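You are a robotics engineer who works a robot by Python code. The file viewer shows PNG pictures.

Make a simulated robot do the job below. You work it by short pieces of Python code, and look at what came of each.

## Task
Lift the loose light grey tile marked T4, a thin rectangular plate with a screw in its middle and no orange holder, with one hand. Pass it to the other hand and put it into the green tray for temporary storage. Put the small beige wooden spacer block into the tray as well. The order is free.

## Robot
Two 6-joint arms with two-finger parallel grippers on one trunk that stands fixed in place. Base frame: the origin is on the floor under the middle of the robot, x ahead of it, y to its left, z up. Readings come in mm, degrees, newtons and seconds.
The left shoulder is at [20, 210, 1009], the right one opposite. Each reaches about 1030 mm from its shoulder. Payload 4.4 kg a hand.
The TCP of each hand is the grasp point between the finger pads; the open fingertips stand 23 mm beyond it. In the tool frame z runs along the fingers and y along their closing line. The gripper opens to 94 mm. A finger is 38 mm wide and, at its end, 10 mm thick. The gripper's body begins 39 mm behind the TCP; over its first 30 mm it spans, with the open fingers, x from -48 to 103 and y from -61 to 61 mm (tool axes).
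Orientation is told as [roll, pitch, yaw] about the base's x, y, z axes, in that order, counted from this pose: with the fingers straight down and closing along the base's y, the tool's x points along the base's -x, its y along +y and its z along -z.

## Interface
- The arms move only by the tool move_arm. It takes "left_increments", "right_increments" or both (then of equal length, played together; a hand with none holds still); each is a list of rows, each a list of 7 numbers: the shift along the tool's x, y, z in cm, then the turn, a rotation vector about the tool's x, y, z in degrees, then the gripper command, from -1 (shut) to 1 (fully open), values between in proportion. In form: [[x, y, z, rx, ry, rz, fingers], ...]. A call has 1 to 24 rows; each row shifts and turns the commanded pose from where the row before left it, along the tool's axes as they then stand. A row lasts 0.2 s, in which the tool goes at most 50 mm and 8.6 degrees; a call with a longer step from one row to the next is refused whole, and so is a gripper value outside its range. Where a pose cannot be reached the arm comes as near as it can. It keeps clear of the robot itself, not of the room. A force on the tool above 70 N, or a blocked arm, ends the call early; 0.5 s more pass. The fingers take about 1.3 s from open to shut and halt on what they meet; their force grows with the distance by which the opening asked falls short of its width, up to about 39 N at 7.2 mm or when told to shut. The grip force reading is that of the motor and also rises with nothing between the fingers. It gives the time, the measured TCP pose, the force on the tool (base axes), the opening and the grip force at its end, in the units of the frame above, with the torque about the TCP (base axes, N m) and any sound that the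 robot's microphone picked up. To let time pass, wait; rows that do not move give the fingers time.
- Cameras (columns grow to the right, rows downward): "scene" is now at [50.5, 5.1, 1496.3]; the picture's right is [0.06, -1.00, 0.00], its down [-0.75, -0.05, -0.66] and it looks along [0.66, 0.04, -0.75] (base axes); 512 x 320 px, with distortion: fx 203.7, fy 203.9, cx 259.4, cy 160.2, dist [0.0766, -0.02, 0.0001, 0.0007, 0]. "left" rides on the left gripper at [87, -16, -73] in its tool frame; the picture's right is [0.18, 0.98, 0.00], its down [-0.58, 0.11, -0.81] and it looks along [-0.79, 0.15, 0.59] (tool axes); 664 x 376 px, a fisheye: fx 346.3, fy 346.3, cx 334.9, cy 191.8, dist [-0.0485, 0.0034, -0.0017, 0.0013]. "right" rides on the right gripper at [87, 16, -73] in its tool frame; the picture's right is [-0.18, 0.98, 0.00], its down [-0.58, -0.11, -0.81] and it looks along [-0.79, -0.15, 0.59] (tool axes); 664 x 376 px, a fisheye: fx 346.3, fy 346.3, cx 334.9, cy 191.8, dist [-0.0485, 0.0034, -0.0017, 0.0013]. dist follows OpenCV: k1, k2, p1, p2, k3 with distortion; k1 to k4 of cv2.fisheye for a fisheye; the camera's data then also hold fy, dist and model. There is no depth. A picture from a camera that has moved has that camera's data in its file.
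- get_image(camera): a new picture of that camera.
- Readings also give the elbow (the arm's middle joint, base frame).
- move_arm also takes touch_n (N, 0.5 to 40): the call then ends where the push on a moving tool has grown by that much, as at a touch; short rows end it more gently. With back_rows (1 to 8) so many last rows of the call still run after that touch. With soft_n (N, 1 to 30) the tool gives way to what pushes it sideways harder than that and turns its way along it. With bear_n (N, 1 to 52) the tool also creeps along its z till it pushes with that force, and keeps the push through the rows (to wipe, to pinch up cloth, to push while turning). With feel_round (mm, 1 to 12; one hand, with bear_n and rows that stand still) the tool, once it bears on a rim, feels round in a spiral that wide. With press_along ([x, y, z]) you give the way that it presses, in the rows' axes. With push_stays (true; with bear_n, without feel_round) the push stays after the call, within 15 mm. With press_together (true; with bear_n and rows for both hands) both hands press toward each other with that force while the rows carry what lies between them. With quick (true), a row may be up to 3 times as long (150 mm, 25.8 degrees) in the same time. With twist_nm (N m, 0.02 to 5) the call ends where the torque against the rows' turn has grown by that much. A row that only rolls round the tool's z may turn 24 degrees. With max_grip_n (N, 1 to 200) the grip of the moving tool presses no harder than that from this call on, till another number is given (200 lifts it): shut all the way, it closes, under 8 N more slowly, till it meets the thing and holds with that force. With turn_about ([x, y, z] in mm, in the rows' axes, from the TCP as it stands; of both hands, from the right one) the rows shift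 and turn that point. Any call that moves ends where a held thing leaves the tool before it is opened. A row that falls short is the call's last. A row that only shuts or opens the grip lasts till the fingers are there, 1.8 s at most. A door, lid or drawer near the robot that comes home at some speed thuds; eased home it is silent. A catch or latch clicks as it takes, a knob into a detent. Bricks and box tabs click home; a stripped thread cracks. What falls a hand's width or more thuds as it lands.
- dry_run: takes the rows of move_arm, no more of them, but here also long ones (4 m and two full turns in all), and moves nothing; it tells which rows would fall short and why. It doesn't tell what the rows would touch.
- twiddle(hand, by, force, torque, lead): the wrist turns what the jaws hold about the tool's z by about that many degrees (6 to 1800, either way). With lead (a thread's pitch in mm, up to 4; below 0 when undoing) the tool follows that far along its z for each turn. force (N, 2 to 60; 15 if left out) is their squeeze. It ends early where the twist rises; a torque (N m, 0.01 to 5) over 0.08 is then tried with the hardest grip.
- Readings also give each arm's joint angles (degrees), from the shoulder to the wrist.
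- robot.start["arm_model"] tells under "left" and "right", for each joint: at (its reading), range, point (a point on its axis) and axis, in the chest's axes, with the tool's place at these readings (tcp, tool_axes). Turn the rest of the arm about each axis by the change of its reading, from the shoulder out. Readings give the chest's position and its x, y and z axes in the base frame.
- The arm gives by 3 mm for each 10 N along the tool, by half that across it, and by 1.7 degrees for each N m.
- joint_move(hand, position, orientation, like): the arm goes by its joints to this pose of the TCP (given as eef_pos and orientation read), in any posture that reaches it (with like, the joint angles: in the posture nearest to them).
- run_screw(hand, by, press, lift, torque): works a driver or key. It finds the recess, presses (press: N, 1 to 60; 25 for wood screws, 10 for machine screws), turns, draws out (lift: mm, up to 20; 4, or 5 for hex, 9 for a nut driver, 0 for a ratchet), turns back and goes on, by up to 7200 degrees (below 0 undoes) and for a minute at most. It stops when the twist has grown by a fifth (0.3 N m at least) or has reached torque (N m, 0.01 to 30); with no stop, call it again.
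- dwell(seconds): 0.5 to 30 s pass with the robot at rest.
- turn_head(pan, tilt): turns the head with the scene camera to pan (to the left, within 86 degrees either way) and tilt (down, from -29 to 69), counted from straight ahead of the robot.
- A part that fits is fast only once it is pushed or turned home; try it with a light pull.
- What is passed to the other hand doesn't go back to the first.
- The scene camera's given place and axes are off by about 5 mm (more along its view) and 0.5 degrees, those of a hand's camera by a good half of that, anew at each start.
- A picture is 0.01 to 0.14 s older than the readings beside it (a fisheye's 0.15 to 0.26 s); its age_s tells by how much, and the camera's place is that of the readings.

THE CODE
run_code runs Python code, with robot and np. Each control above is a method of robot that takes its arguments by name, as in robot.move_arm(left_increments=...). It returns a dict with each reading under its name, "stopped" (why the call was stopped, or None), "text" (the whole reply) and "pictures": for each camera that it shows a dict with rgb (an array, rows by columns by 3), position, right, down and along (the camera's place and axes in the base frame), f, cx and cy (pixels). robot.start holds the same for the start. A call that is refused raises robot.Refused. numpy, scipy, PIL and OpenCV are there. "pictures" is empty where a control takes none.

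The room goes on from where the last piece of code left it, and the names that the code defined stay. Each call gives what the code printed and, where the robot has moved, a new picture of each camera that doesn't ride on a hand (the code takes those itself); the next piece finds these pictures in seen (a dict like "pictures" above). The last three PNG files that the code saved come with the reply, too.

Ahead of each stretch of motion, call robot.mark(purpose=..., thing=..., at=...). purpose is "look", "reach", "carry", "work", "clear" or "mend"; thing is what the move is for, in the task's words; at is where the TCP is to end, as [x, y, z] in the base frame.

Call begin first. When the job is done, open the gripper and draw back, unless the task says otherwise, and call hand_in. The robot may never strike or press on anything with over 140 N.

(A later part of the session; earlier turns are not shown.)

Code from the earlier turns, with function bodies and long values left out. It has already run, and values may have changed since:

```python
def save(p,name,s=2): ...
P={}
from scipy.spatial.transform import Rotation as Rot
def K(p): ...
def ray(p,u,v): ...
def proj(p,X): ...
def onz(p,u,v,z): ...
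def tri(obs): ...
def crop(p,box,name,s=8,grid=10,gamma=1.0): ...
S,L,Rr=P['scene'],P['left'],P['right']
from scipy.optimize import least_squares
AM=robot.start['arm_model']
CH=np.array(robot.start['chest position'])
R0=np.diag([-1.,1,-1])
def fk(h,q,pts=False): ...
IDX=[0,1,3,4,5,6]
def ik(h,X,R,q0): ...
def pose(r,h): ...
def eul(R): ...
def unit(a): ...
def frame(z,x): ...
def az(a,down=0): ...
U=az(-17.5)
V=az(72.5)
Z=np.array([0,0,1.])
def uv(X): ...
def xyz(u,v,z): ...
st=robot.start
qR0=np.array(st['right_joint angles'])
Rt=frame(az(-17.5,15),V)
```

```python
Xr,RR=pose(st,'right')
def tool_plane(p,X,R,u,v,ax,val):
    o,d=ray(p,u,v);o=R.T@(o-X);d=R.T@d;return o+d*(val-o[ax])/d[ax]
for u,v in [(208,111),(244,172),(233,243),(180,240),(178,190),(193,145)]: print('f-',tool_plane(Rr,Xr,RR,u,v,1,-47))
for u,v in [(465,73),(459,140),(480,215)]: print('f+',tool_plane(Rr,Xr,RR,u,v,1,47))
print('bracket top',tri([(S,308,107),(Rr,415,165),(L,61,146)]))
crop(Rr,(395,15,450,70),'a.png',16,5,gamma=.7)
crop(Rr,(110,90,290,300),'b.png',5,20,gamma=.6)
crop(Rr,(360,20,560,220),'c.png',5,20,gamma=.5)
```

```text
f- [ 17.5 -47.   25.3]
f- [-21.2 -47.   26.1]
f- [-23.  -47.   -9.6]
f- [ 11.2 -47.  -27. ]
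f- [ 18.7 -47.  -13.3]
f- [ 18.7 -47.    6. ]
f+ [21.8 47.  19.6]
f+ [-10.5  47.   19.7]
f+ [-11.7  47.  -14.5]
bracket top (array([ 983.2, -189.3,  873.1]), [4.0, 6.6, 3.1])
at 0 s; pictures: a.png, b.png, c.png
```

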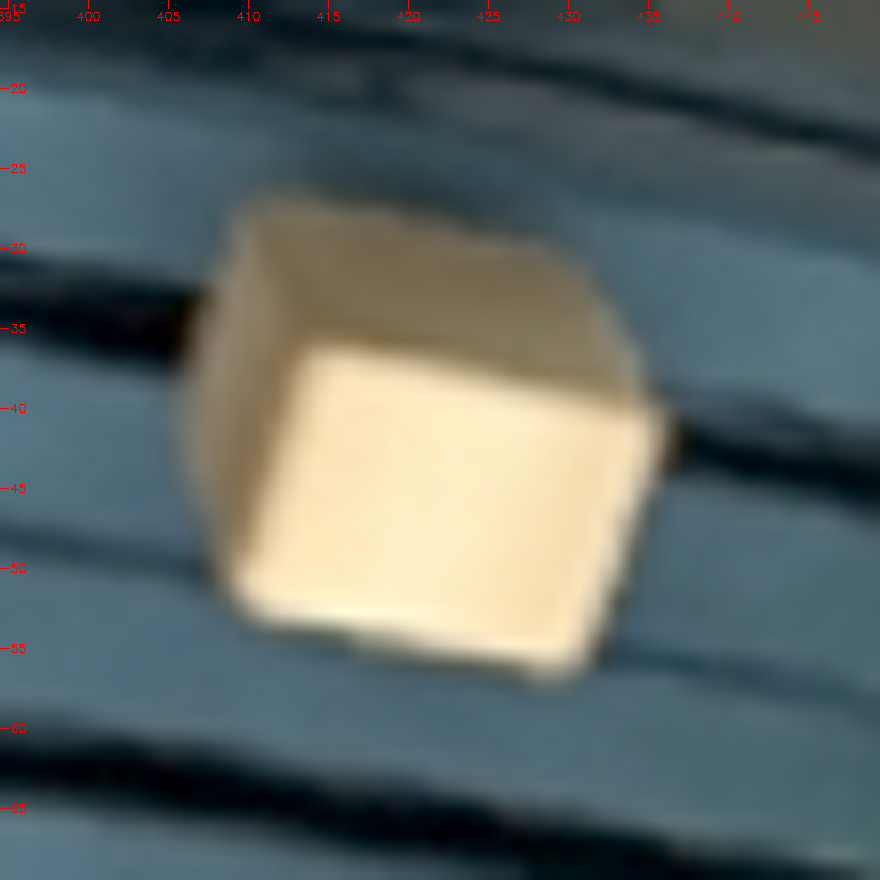

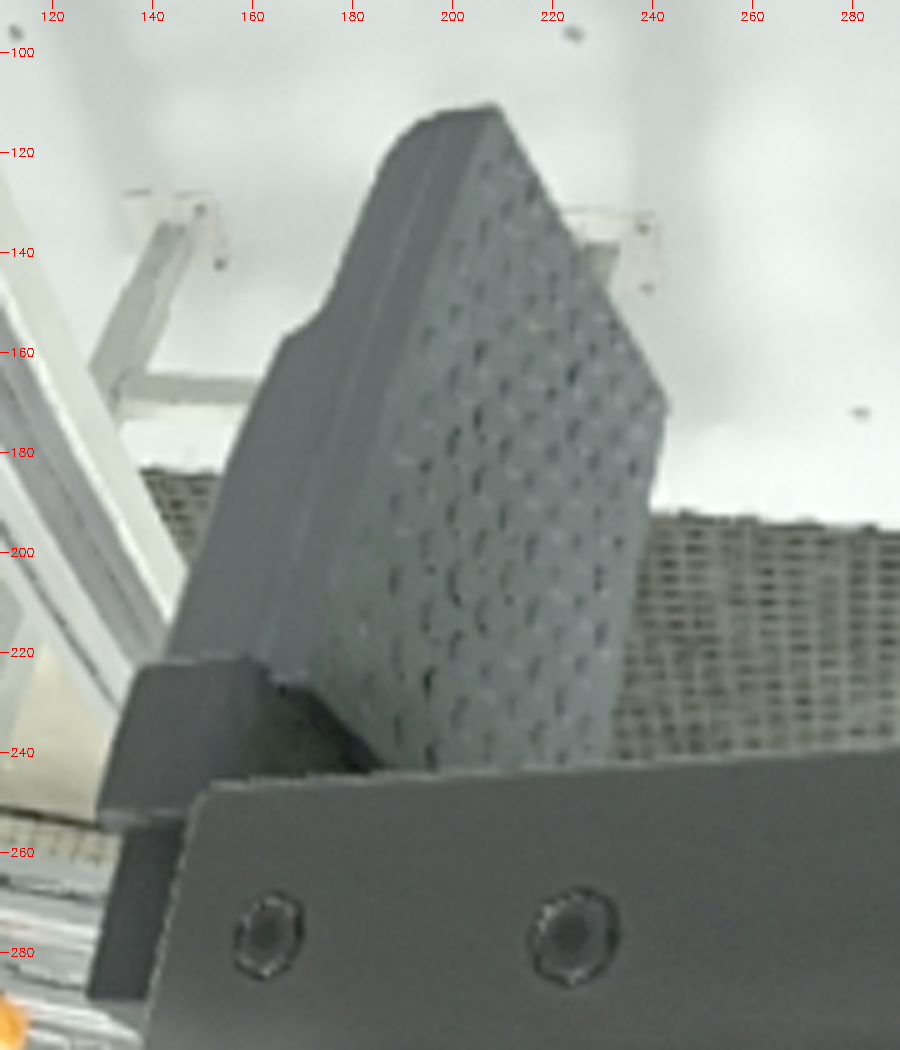

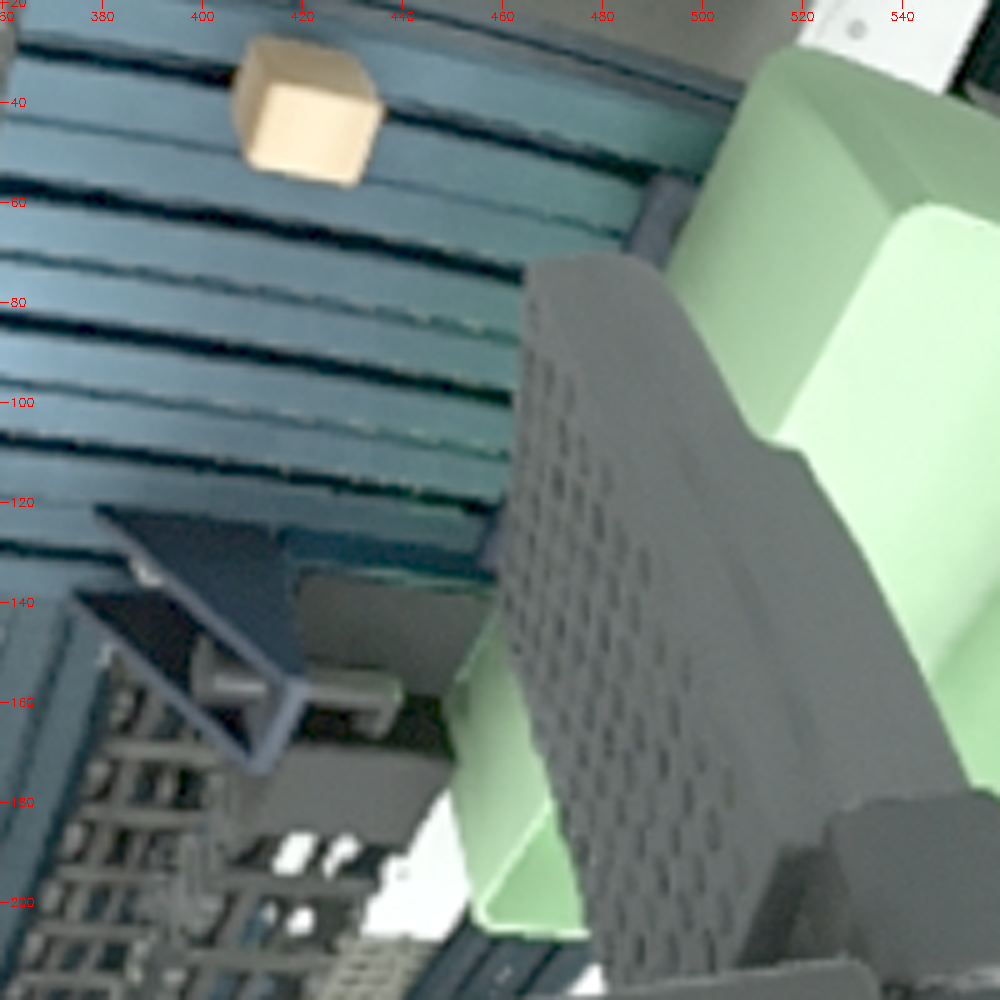

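```python
np.set_printoptions(precision=2,suppress=True)
def gcmd(w): return float(np.clip(w/47.-1,-1,1))
def ease(n,a=.3):
    t=np.linspace(0,1,2001); v=np.minimum(1,np.minimum(t/a,(1-t)/a)); s=np.cumsum(v); s=(s-s[0])/(s[-1]-s[0])
    return np.interp(np.arange(1,n+1)/n,t,s)
def bez(pts,s):
    pts=[np.array(p,float) for p in pts]
    while len(pts)>1: pts=[a*(1-s)+b*s for a,b in zip(pts[:-1],pts[1:])]
    return pts[0]
def rows_from(X,R,poses,gs):
    rows=[]
    for (X1,R1),g in zip(poses,gs):
        rows.append([float(a) for a in np.r_[R.T@(X1-X)/10,np.degrees(Rot.from_matrix(R.T@R1).as_rotvec()),g]]);X,R=X1,R1
    return rows
def slerp(Ra,Rb,s): return Ra@Rot.from_rotvec(s*Rot.from_matrix(Ra.T@Rb).as_rotvec()).as_matrix()
def path(X,R,X1,R1,n,ctrl=(),a=.3): return [(bez([X,*ctrl,X1],s),slerp(R,R1,s)) for s in ease(n,a)]
def stat(rows):
    r=np.array(rows);return len(r),round(np.linalg.norm(r[:,:3],axis=1).max()*10,1),round(np.linalg.norm(r[:,3:6],axis=1).max(),1)
def track(h,poses,q):
    out=[]
    for X,R in poses:
        q,e=ik(h,X,R,q);out.append(np.r_[q,e])
    return np.array(out)
def show(r,hs=('left','right')):
    print('t',r['time'],'stopped',r['stopped'])
    for h in hs: print(h,*[f"{k}={r.get(h+'_'+k)}" for k in ['eef_pos','orientation','contact_force','moment','width','grasp_force','joint angles']])
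def pic(c): return robot.get_image(camera=c)['pictures'][c]
Rs=frame(az(-17.5,90-22),U)
Gs=np.array([797,-169,837.])-6*U
pre=Gs-80*Rs[:,2]
X,R=pose(st,'right')
ps=path(X,R,pre,Rs,24,[pre-100*Rs[:,2]],a=.17)
rows=rows_from(X,R,ps,np.linspace(1,gcmd(64),24))
print(stat(rows));print(track('right',ps,qR0)[::3])
print(robot.dry_run(right_increments=rows)['text'])
```

```text
(24, np.float64(16.6), np.float64(8.2))
[[ -11.55   30.92    0.     82.28  -20.99   72.15   17.98    0.  ]
 [ -12.71   33.65    0.     82.88  -24.11   70.5     6.48    0.  ]
 [ -14.16   37.62    0.     84.25  -29.78   66.79  -11.96    0.  ]
 [ -14.97   40.92    0.     86.19  -36.04   61.73  -30.04    0.  ]
 [ -15.01   43.57    0.     88.59  -42.72   55.47  -47.87    0.  ]
 [ -14.22   45.69    0.     91.09  -49.53   48.37  -65.77    0.  ]
 [ -12.62   47.49    0.     93.14  -55.83   40.9   -84.52    0.  ]
 [ -10.83   48.9     0.     94.06  -59.6    34.89 -101.6     0.  ]]
every row is in reach
at 0 s; pictures: scene
```

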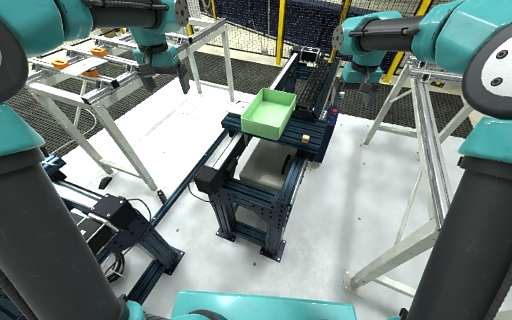

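```python
robot.mark(purpose='reach',thing='small beige wooden spacer block',at=pre.tolist())
r=robot.move_arm(right_increments=rows);show(r);print(pre,eul(Rs))
R1=pic('right');save(R1,'a.png');print({k:v for k,v in R1.items() if k!='rgb'})
print(proj(R1,[797,-169,832]))
```

```text
t 5.2 stopped None
left eef_pos=[606.4, 314.4, 1188.5] orientation=[0.0, 0.0, 0.1] contact_force=[0.2, 1.1, 0.0] moment=[-0.05, 0.03, 0.02] width=94.0 grasp_force=0.1 joint angles=[-8.7, 21.7, 0.0, 85.8, -20.4, 76.6, 14.2]
right eef_pos=[762.5, -158.0, 912.1] orientation=[-0.1, 21.9, 162.2] contact_force=[0.6, -0.5, 0.1] moment=[0.0, -0.03, -0.01] width=64.4 grasp_force=0.1 joint angles=[-10.6, 49.2, 0.0, 93.9, -59.4, 34.0, -105.5]
[ 762.7  -158.18  911.17] [  0.   22.  162.5]
{'position': array([ 808.8, -189. , 1011.7]), 'right': array([-0.46, -0.88, -0.07]), 'down': array([-0.77,  0.36,  0.53]), 'along': array([-0.45,  0.3 , -0.84]), 'f': 346.3, 'cx': 334.9, 'cy': 191.8, 'fy': 346.3, 'dist': array([-0.05,  0.  , -0.  ,  0.  ]), 'model': 'fisheye', 'age_s': 0.161}
[334.81  36.28]
at 5 s; pictures: scene, a.png
```

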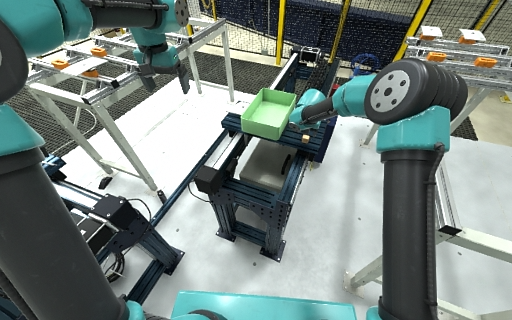

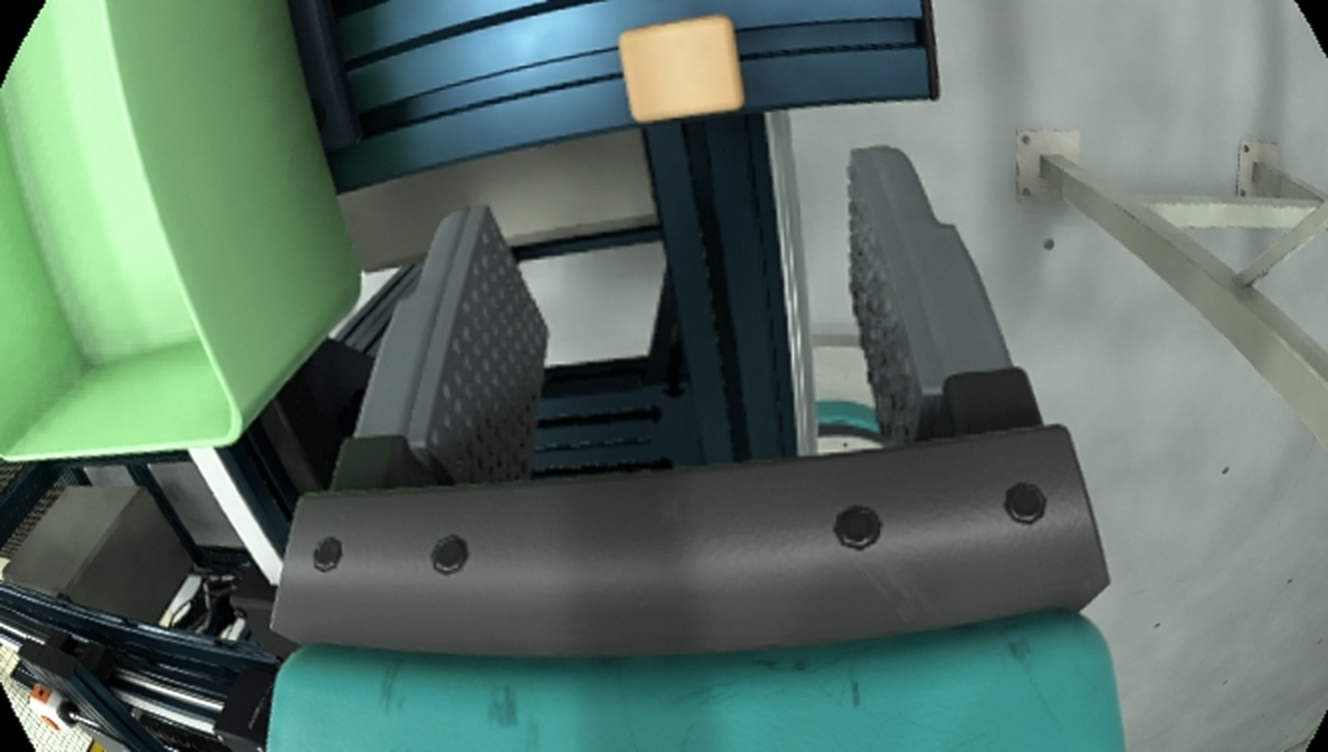

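```python
print('c',tri([(R1,341,34.5),(Rr,422,46.5)]),tri([(R1,341,34.5),(Rr,422,46.5),(L,49.3,60)]))
# corners FL, FR, NR, NL
cs=[tri([(R1,*a),(Rr,*b)]) for a,b in [((308.5,16.5),(431,57)),((366,6.5),(408.7,52.8)),((372.5,54),(413.3,36)),((316,62),(436.5,40.3))]]
for c in cs: print(c,uv(c[0]))
print('plat NR',tri([(R1,467,49.5),(L,32,36.5),(Rr,363,14)]))
print('tray NR rim',tri([(R1,120,222),(L,81,72.5),(Rr,543,61)]))
print('tray NR bot',tri([(R1,180,149),(L,107,43.5),(Rr,517,29)]))
for z in (800,803,806,809): print(z,uv(onz(Rr,420,27.8,z)),uv(onz(R1,400,54.5,z)),uv(onz(Rr,425,21,z)))
for z in (898,901): print('rim',[uv(onz(R1,u,v,z)) for u,v in [(56,0),(85,100),(116,200),(60,224),(3,229)]])
crop(R1,(290,0,400,80),'a.png',10)
crop(Rr,(340,0,460,80),'b.png',10,gamma=.6)
```

```text
c (array([ 796.13, -170.58,  830.84]), [1.6, 1.6]) (array([ 796.94, -170.33,  831.14]), [1.9, 1.7, 1.6])
(array([ 812.65, -159.99,  831.43]), [2.0, 2.0]) [823.15  91.79 831.43]
(array([ 803.89, -188.47,  831.42]), [2.0, 2.0]) [823.36  61.98 831.42]
(array([ 779.57, -180.62,  831.24]), [1.4, 1.4]) [797.81  62.16 831.24]
(array([ 788.73, -151.63,  829.91]), [1.7, 1.7]) [797.83  92.56 829.91]
plat NR (array([ 755.97, -235.72,  801.7 ]), [1.4, 1.7, 0.8])
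tray NR rim (array([780.98, -34.11, 897.43]), [1.9, 2.4, 1.1])
tray NR bot (array([783.15, -32.67, 813.26]), [2.7, 1.5, 2.1])
800 [797.95  78.81 800.  ] [791.    43.85 800.  ] [786.45  82.69 800.  ]
803 [796.62  77.84 803.  ] [791.53  44.13 803.  ] [785.21  81.68 803.  ]
806 [795.29  76.86 806.  ] [792.05  44.4  806.  ] [783.96  80.68 806.  ]
809 [793.96  75.88 809.  ] [792.58  44.67 809.  ] [782.72  79.67 809.  ]
rim [array([874.35, 188.71, 898.  ]), array([821.56, 186.05, 898.  ]), array([768.58, 193.31, 898.  ]), array([758.14, 260.2 , 898.  ]), array([759.39, 369.39, 898.  ])]
rim [array([873.13, 185.4 , 901.  ]), array([821.73, 182.8 , 901.  ]), array([770.15, 189.87, 901.  ]), array([759.99, 255.  , 901.  ]), array([761.21, 361.3 , 901.  ])]
at 5 s; pictures: a.png, b.png
```

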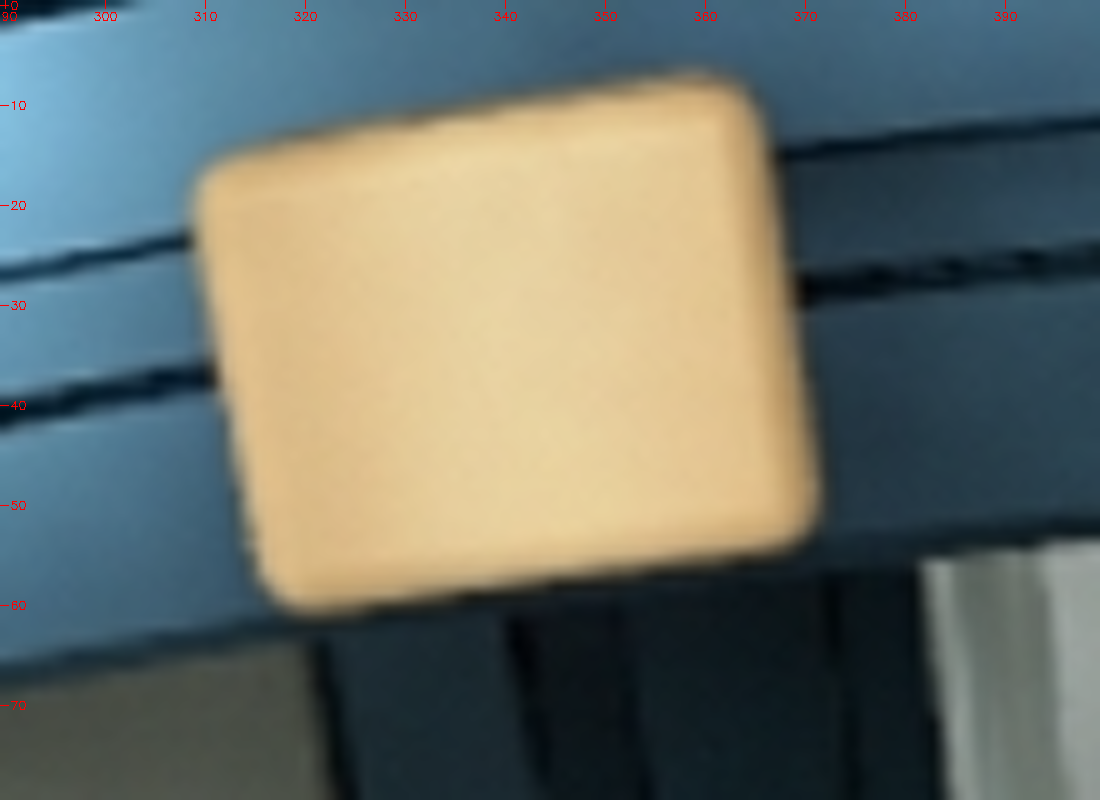

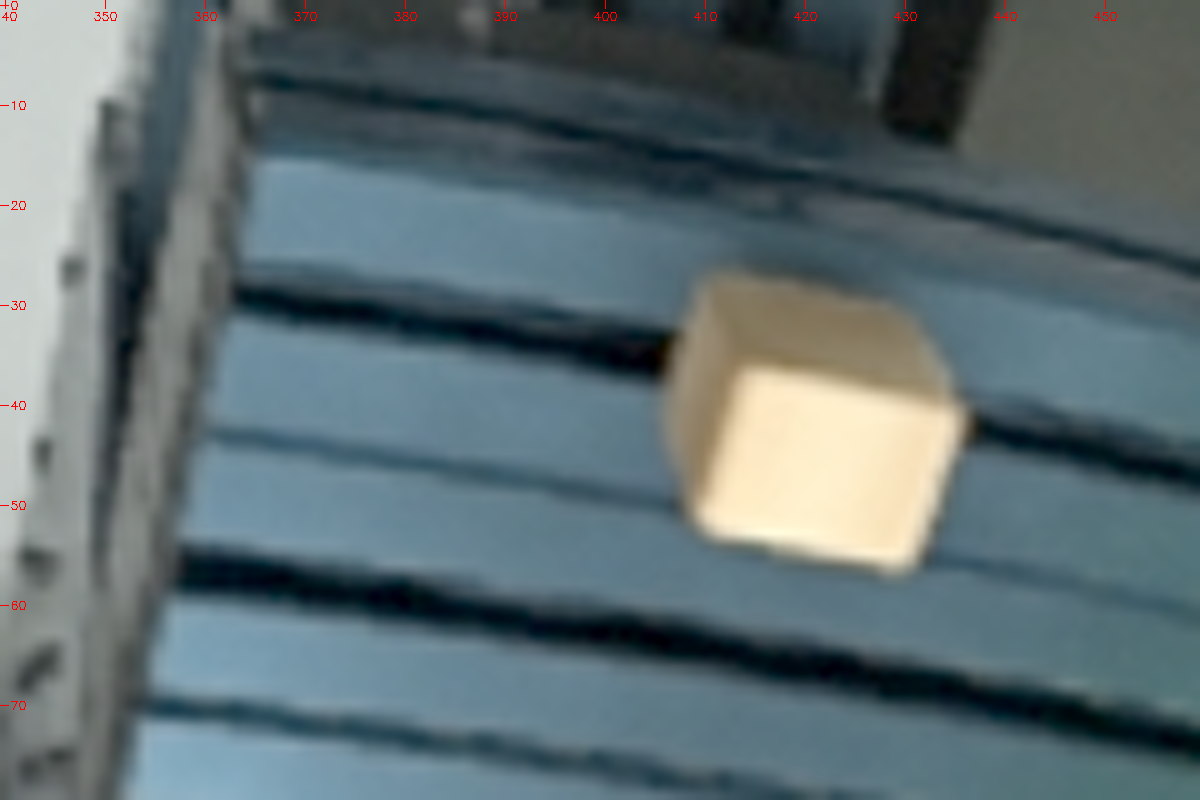

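```python
Gs=xyz(804.5,77.5,835)
X,R=pose(r,'right')
rows=rows_from(X,R,path(X,R,Gs,Rs,7,a=.4),np.linspace(gcmd(62),gcmd(52),7))
robot.mark(purpose='reach',thing='small beige wooden spacer block',at=Gs.tolist())
r=robot.move_arm(right_increments=rows);show(r,['right'])
if r['stopped'] is None and np.linalg.norm(r['right_contact_force'])<4:
    r=robot.move_arm(right_increments=[[0,0,0,0,0,0,-1]]);show(r,['right'])
R2=pic('right');save(R2,'a.png')
```

```text
t 7.0 stopped None
right eef_pos=[790.9, -168.3, 833.6] orientation=[-0.2, 22.0, 162.7] contact_force=[-0.3, -0.7, 0.7] moment=[-0.07, -0.03, 0.01] width=52.9 grasp_force=0.6 joint angles=[-6.6, 57.2, 0.0, 89.2, -65.9, 30.1, -102.3]
t 7.7 stopped None
right eef_pos=[790.9, -168.3, 834.1] orientation=[-0.2, 22.0, 162.7] contact_force=[0.9, 0.5, -1.2] moment=[0.02, -0.01, 0.01] width=29.1 grasp_force=39.5 joint angles=[-6.7, 57.2, 0.0, 89.2, -65.8, 30.2, -102.3]
at 8 s; pictures: scene, a.png
```

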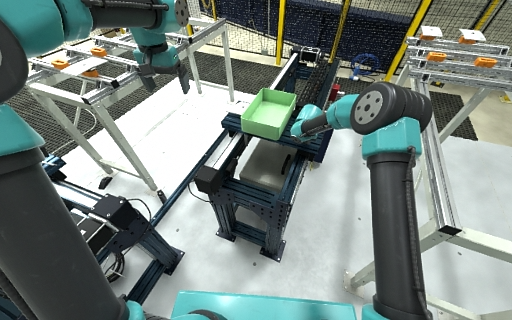

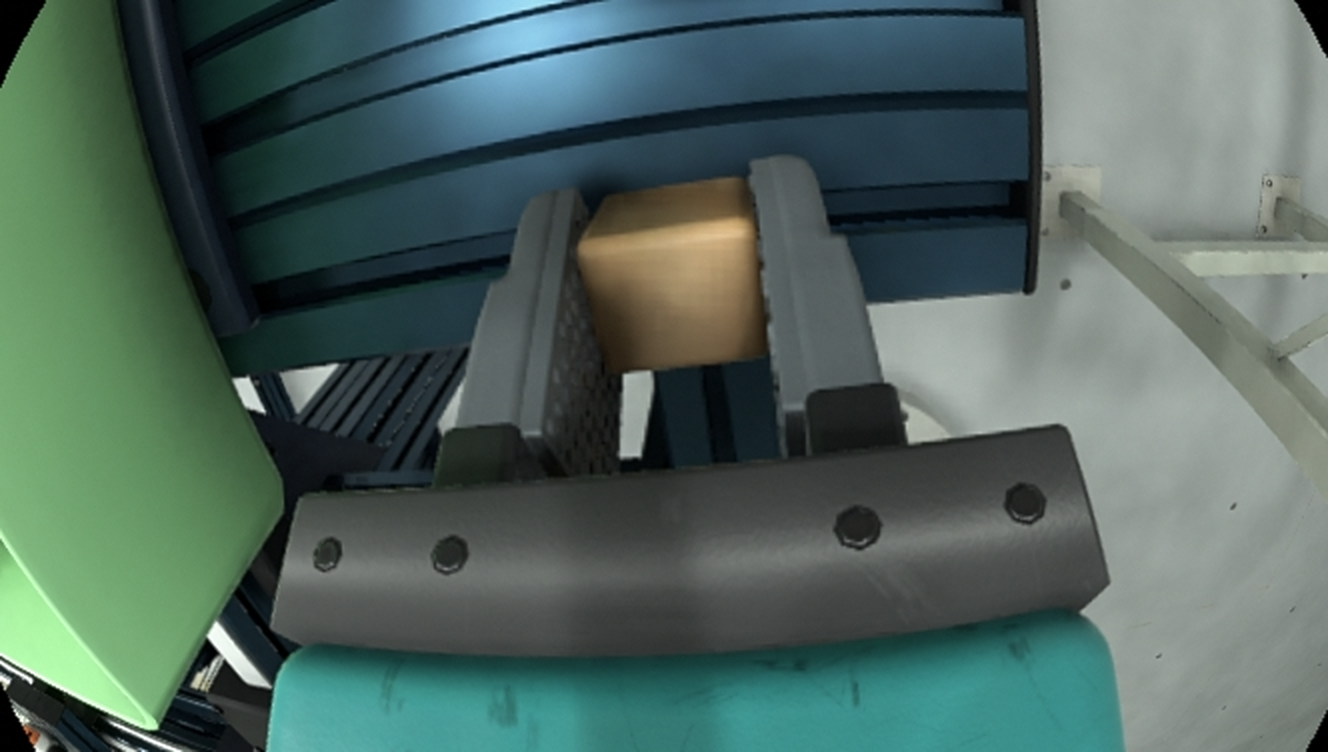

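```python
from scipy.interpolate import BSpline
def spath(X,R,X1,R1,n,ctrl=(),a=.3):
    pts=np.array([X,*ctrl,X1]);k=min(2,len(pts)-1)
    t=np.r_[[0]*k,np.linspace(0,1,len(pts)-k+1),[1]*k]
    c=BSpline(t,pts,k)(np.linspace(0,1,600)); s=np.r_[0,np.cumsum(np.linalg.norm(np.diff(c,axis=0),axis=1))];s/=s[-1]
    return [(np.array([np.interp(e,s,c[:,i]) for i in range(3)]),slerp(R,R1,e)) for e in ease(n,a)]
print('rim',[uv(onz(R2,u,v,897)) for u,v in [(77,363),(0,255)]], tri([(R2,78,364),(R1,120,222),(Rr,543,61)]))
X,R=pose(r,'right')
T1=xyz(841,270,864)
ps=spath(X,R,T1,Rs,18,[xyz(795,72,965),xyz(825,270,965)],a=.25)
rows=rows_from(X,R,ps,[-1]*18);print(stat(rows))
print(np.array([uv(p[0]) for p in ps]))
print(track('right',ps,r['right_joint angles'])[-1])
d=robot.dry_run(right_increments=rows)['text'];print(d)
if 'every row is in reach' in d:
    robot.mark(purpose='carry',thing='small beige wooden spacer block',at=xyz(842,270,847).tolist())
    r=robot.move_arm(right_increments=rows);show(r,['right'])
    R3=pic('right');save(R3,'a.png')
```

```text
rim [array([759.4 , 196.21, 897.  ]), array([822.69, 182.47, 897.  ])] (array([780.08, -33.35, 895.66]), [0.5, 0.8, 1.2])
(18, np.float64(26.0), np.float64(0.0))
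[[804.69  77.21 837.01]
 [804.06  77.05 845.68]
 [803.1   77.35 860.13]
 [801.98  79.22 880.27]
 [801.11  84.74 904.93]
 [801.1   95.55 928.52]
 [802.39 112.85 947.73]
 [805.   135.62 959.78]
 [808.49 160.88 964.64]
 [812.47 186.57 964.32]
 [817.03 211.69 959.54]
 [822.23 234.64 948.65]
 [827.77 252.63 930.88]
 [832.94 263.61 908.8 ]
 [836.69 268.19 889.49]
 [839.15 269.67 875.36]
 [840.55 269.98 866.83]
 [841.   270.   864.  ]]
[ -19.52   78.51    0.     42.11  -40.07   53.7  -124.01    0.  ]
every row is in reach
t 11.5 stopped None
right eef_pos=[882.3, 6.3, 864.4] orientation=[0.3, 22.2, 162.7] contact_force=[-0.4, 1.1, 0.0] moment=[0.03, 0.02, 0.0] width=29.1 grasp_force=39.1 joint angles=[-19.6, 78.5, 0.0, 42.4, -40.3, 53.7, -123.9]
at 12 s; pictures: scene, a.png
```

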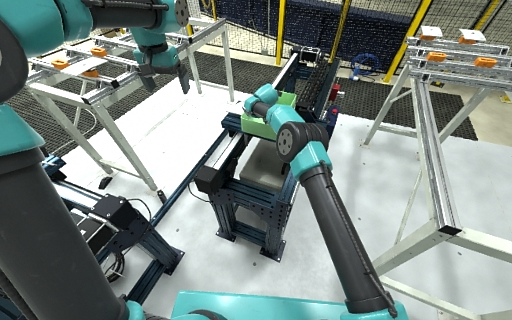

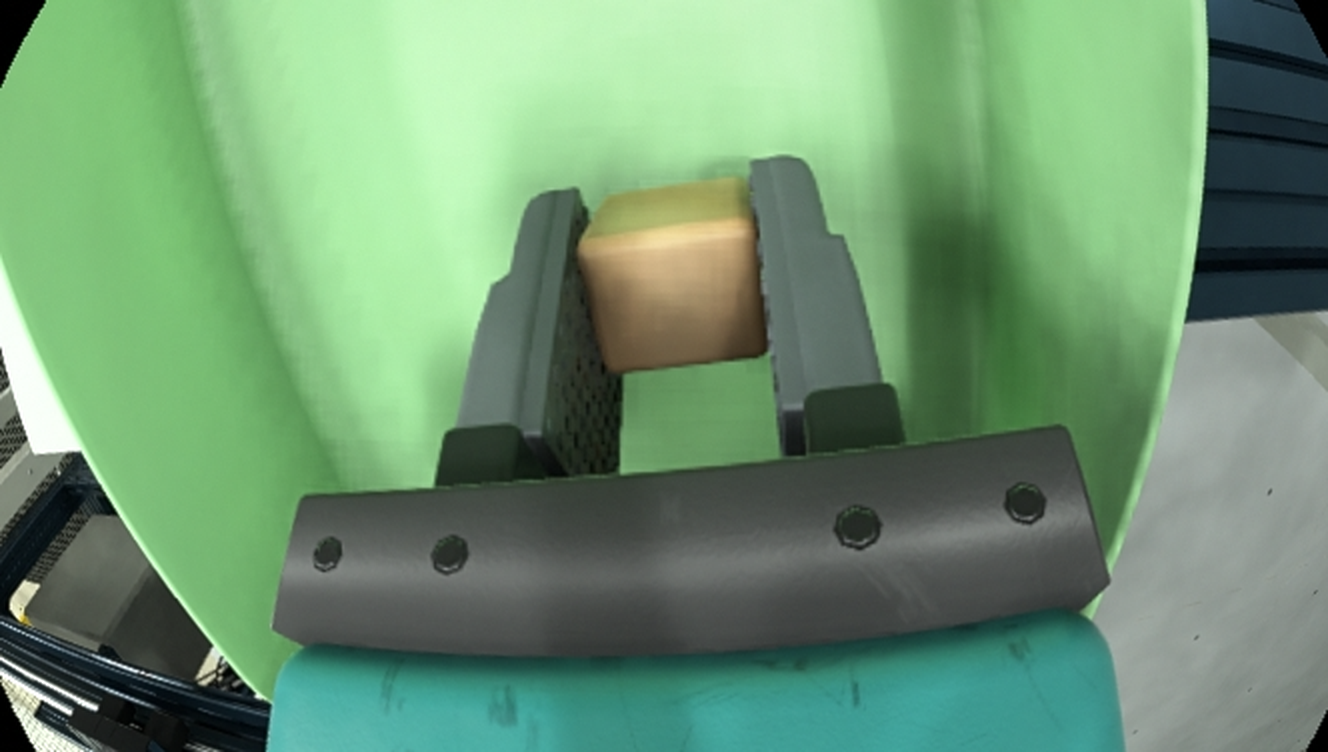

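```python
print('rim',np.array([uv(onz(R3,u,v,896)) for u,v in [(602,0),(597,120),(575,230),(3,135),(60,260),(120,335)]]))
X,R=pose(r,'right')
T2=xyz(842,270,838)
n=8
rows=rows_from(X,R,[(X+(T2-X)*(i+1)/n,slerp(R,Rs,(i+1)/n)) for i in range(n)],[-1]*n)
r=robot.move_arm(right_increments=rows,touch_n=2.5);show(r,['right'])
R4=pic('right');save(R4,'a.png')
```

```text
rim [[894.39 196.36 896.  ]
 [863.6  197.08 896.  ]
 [828.66 196.95 896.  ]
 [891.68 385.18 896.  ]
 [832.1  389.99 896.  ]
 [781.86 386.7  896.  ]]
t 13.4 stopped stopped in row 7 (right hand): the force on the tool changed by as much as was asked; the commanded pose now lies on the row's line, as far along as the tool got
right eef_pos=[883.9, 4.0, 847.1] orientation=[-0.2, 21.8, 162.6] contact_force=[-0.2, -0.2, 0.8] moment=[-0.02, -0.03, -0.01] width=29.1 grasp_force=39.3 joint angles=[-19.0, 79.8, 0.0, 41.7, -40.2, 52.6, -124.0]
at 13 s; pictures: scene, a.png
```

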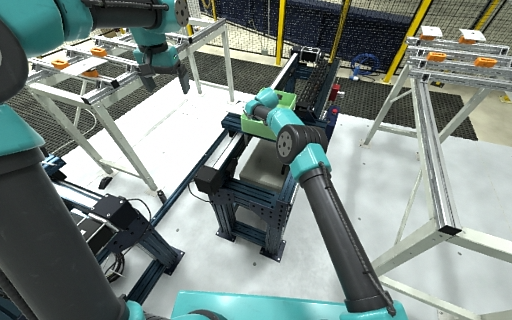

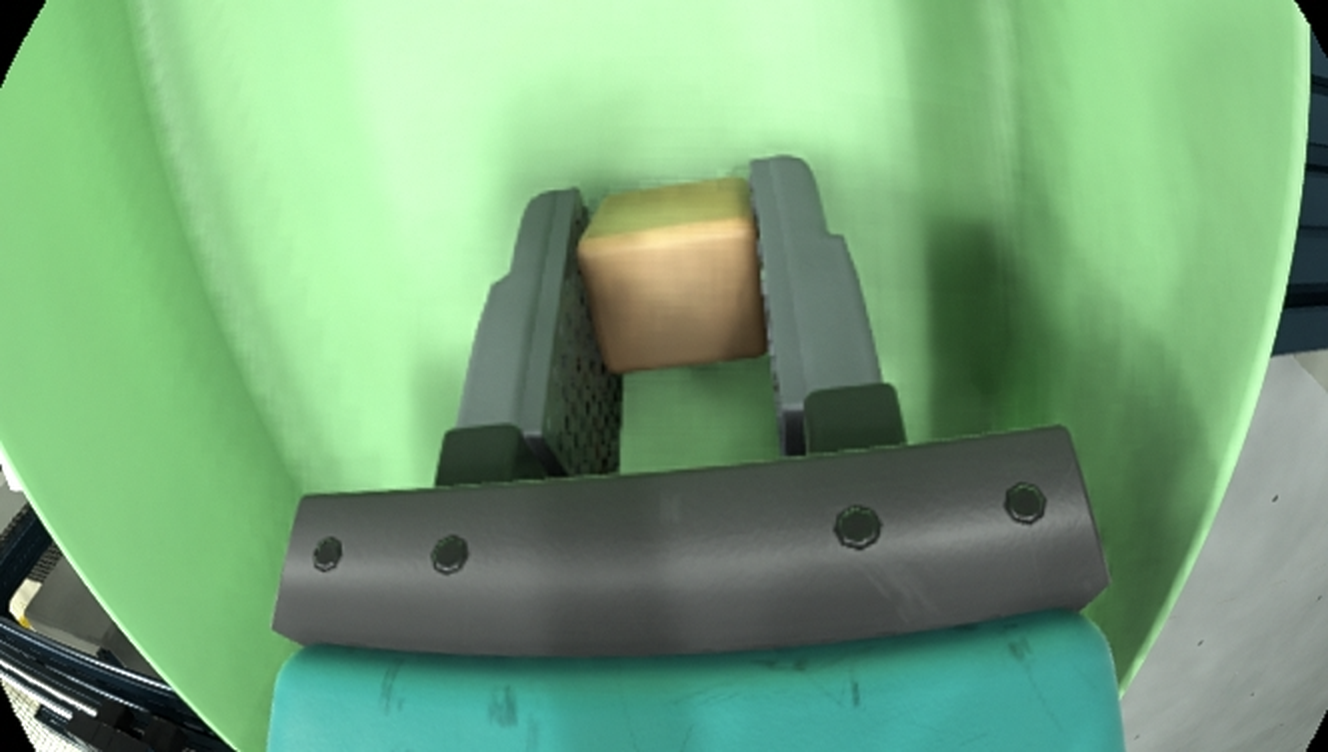

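```python
def ikpos(h,X,q):
    q=np.array(q,float)
    def f(x):
        qq=q.copy();qq[[0,1,3]]=x;return fk(h,qq)[0]-X
    s=least_squares(f,q[[0,1,3]]);q[[0,1,3]]=s.x;return q
def hybrid(h,X,R,q0,X1,R1,qg,n,ctrl=(),a=.25,w=None):
    qa,_=ik(h,X,R,q0);qb,e=ik(h,X1,R1,qg);assert e<1,(qb,e)
    ps=spath(X,R,X1,R1,n,ctrl,a); w=ease(n,a) if w is None else w; out=[];qs=[];q=qa.copy()
    for (Xi,_),s in zip(ps,w):
        q[4:]=qa[4:]+(qb[4:]-qa[4:])*s;q=ikpos(h,Xi,q);out.append((Xi,fk(h,q)[1]));qs.append(q.copy())
    return out,np.array(qs)
X,R=pose(r,'right');qR=r['right_joint angles']
HRr=frame([0,1,0],[1,0,0]);HRpre=np.array([790,-140,1030.])
for sx,g in ((1,[0,50,0,70,-100,-74,-60]),(-1,[0,50,0,70,74,77,-39])):
    print(ik('right',HRpre,frame([0,1,0],[sx,0,0]),g),ik('right',HRpre+[0,80,0],frame([0,1,0],[sx,0,0]),g))
print(ik('left',np.array([790,100,1030.]),frame([0,-1,0],[1,0,0]),[0,50,0,70,-100,-74,-60]))
n=24
w=np.r_[np.zeros(7),ease(17,.25)]
ps,qs=hybrid('right',X,R,qR,HRpre,HRr,[0,50,0,70,-100,-74,-60],n,[X+xyz(-40,0,190)],a=.15,w=w)
rows=rows_from(X,R,ps,[gcmd(50)]*n);print(stat(rows))
print(np.c_[np.array([uv(p[0]) for p in ps]),qs].round(0))
print(robot.dry_run(right_increments=rows)['text'])
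```

```text
(array([   8.84,   58.56,    0.  ,   70.67, -111.04,  -83.97,  -39.67]), 0.0) (array([   2.93,   59.53,    0.  ,   73.22, -106.87,  -78.61,  -41.57]), 0.0)
(array([  5.13,  60.92,   0.  ,  46.35,  69.36,  88.76, -17.95]), 0.0) (array([ -0.28,  61.87,   0.  ,  48.69,  71.21,  82.83, -19.32]), 0.0)
(array([   5.81,   58.9 ,    0.  ,   72.37, -108.92,  -81.11,  -40.81]), 0.0)
(24, np.float64(14.2), np.float64(9.5))
[[ 841.  270.  849.  -19.   79.    0.   42.  -40.   53. -124.]
 [ 840.  270.  855.  -19.   79.    0.   43.  -40.   53. -124.]
 [ 838.  269.  865.  -20.   78.    0.   44.  -40.   53. -124.]
 [ 835.  268.  878.  -20.   76.    0.   46.  -40.   53. -124.]
 [ 832.  267.  892.  -20.   74.    0.   47.  -40.   53. -124.]
 [ 829.  265.  905.  -21.   73.    0.   49.  -40.   53. -124.]
 [ 826.  262.  919.  -21.   71.    0.   51.  -40.   53. -124.]
 [ 823.  259.  932.  -21.   69.    0.   54.  -41.   51. -123.]
 [ 820.  254.  945.  -21.   66.    0.   59.  -43.   48. -121.]
 [ 817.  248.  958.  -21.   62.    0.   65.  -46.   41. -117.]
 [ 815.  241.  970.  -20.   59.    0.   72.  -51.   32. -111.]
 [ 812.  233.  982.  -18.   55.    0.   79.  -56.   22. -105.]
 [ 809.  224.  992.  -16.   52.    0.   84.  -62.   11.  -98.]
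 [ 807.  214. 1001.  -13.   50.    0.   88.  -67.    0.  -92.]
 [ 804.  202. 1009.  -10.   48.    0.   91.  -73.  -10.  -85.]
 [ 803.  190. 1016.   -7.   48.    0.   92.  -78.  -21.  -78.]
 [ 801.  177. 1021.   -3.   48.    0.   92.  -84.  -32.  -72.]
 [ 799.  163. 1025.   -0.   49.    0.   90.  -90.  -43.  -65.]
 [ 798.  149. 1028.    3.   50.    0.   87.  -95.  -53.  -59.]
 [ 797.  135. 1029.    5.   53.    0.   83. -101.  -64.  -52.]
 [ 796.  122. 1030.    7.   55.    0.   78. -105.  -73.  -47.]
 [ 796.  112. 1030.    8.   57.    0.   74. -108.  -79.  -43.]
 [ 796.  106. 1030.    9.   58.    0.   72. -110.  -83.  -40.]
 [ 796.  104. 1030.    9.   59.    0.   71. -111.  -84.  -40.]]
every row is in reach
at 13 s; pictures: scene
```

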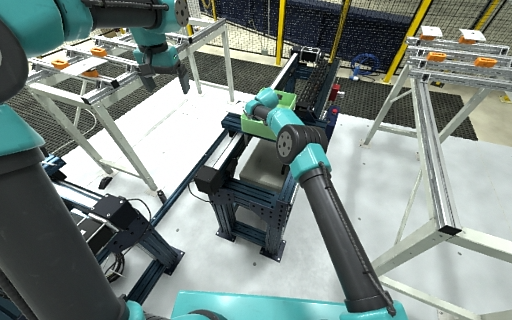

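```python
X,R=pose(r,'right')
Up=xyz(800,255,995)
robot.mark(purpose='clear',thing='small beige wooden spacer block',at=Up.tolist())
r=robot.move_arm(right_increments=[[0,0,0,0,0,0,gcmd(50)]]+rows_from(X,R,spath(X,R,Up,Rs,9,[X+xyz(-15,0,80)],a=.35),[gcmd(50)]*9));show(r,['right'])
R5=pic('right');save(R5,'a.png')
S5=pic('scene');crop(S5,(200,60,340,165),'b.png',8)
```

```text
t 16.2 stopped None
right eef_pos=[839.9, 3.4, 992.7] orientation=[-0.3, 22.0, 162.2] contact_force=[0.1, -0.3, 0.5] moment=[0.0, 0.0, -0.01] width=49.8 grasp_force=0.0 joint angles=[-23.5, 63.8, 0.0, 56.1, -39.4, 56.5, -121.2]
at 16 s; pictures: scene, a.png, b.png
```

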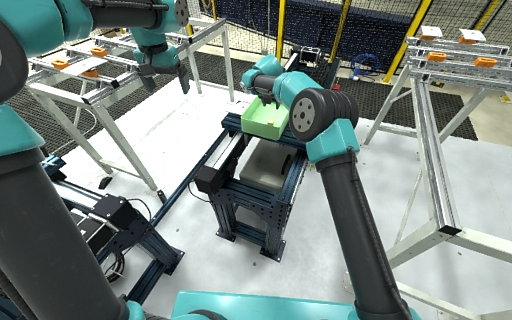

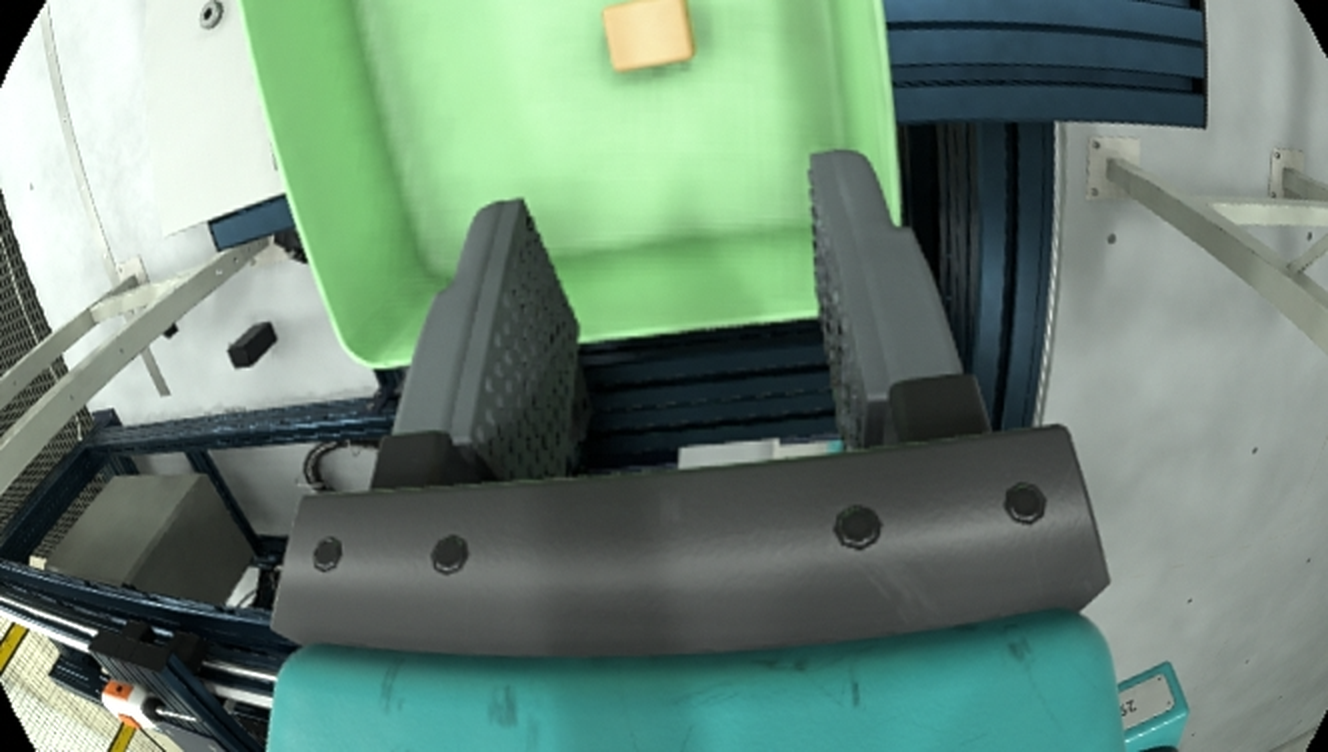

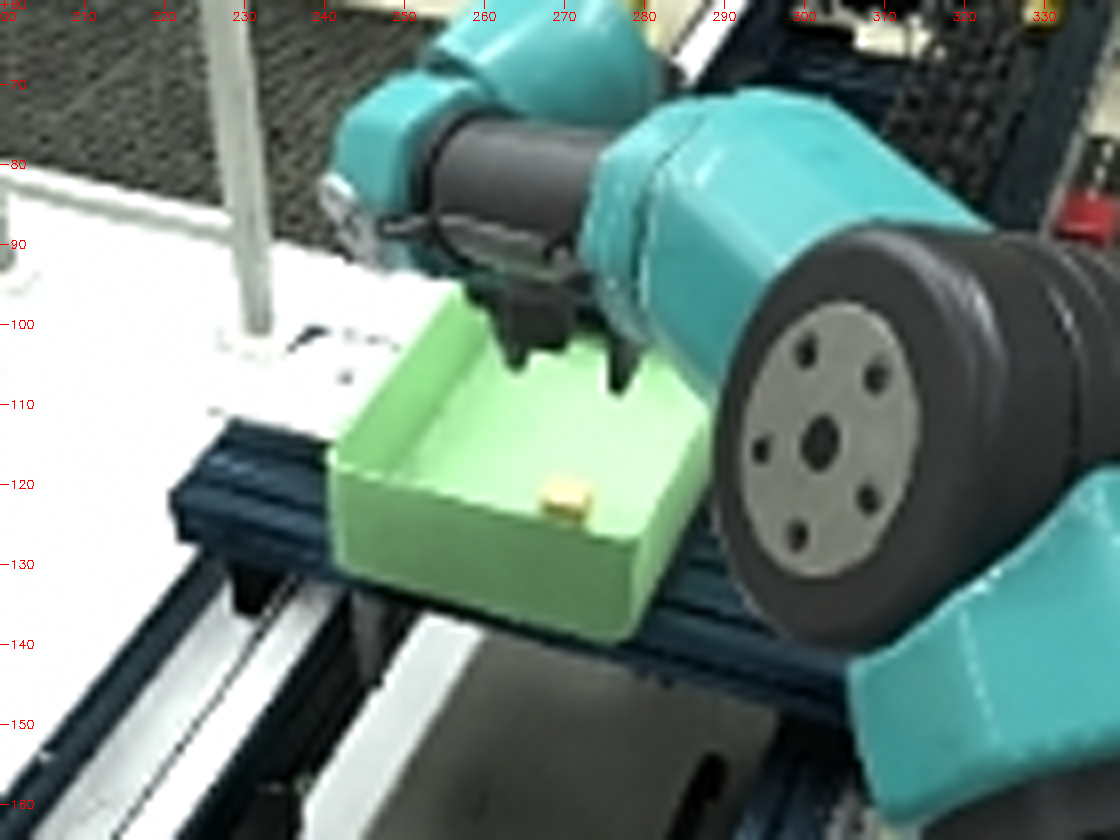

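```python
def cropn(p,box,name,s=8,grid=10,lo=150,hi=255):
    q=dict(p);q['rgb']=np.clip((p['rgb'].astype(float)-lo)*255/(hi-lo),0,255).astype(np.uint8);crop(q,box,name,s,grid)
cropn(R5,(50,0,170,135),'a.png',8,10,150,240)
for nm,o in [('screw',[(R5,105.3,7),(L,214,156)]),('screw3',[(R5,105.3,7),(L,214,156),(S,242.5,106.5)]),('NL',[(R5,81,118),(L,255,141)]),('NL3',[(R5,81,118),(L,255,141),(Rr,632.5,126)]),('platNL',[(R5,108,125.5),(L,276.5,112)])]:
    X,e=tri(o);print(nm,X,uv(X),e)
for z in (801,804,808): print(uv(onz(L,232.5,177.5,z)),uv(onz(L,206,169,z)),uv(onz(L,240,181,z)))
```

```text
screw [1011.21  159.19  841.38] [916.54 455.9  841.38] [1.4, 1.4]
screw3 [1010.85  158.7   844.6 ] [916.34 455.32 844.6 ] [3.0, 1.8, 3.5]
NL [940.88 241.16 859.42] [824.81 512.92 859.42] [1.1, 1.1]
NL3 [940.1  241.65 858.7 ] [823.93 513.16 858.7 ] [0.6, 2.0, 1.9]
platNL [920.75 269.92 803.4 ] [796.97 534.3  803.4 ] [0.8, 0.8]
[1019.17  513.25  801.  ] [1018.09  450.45  801.  ] [1023.4   532.18  801.  ]
[1015.18  512.78  804.  ] [1014.11  450.39  804.  ] [1019.38  531.59  804.  ]
[1009.86  512.16  808.  ] [1008.8   450.32  808.  ] [1014.03  530.8   808.  ]
at 16 s; pictures: a.png
```

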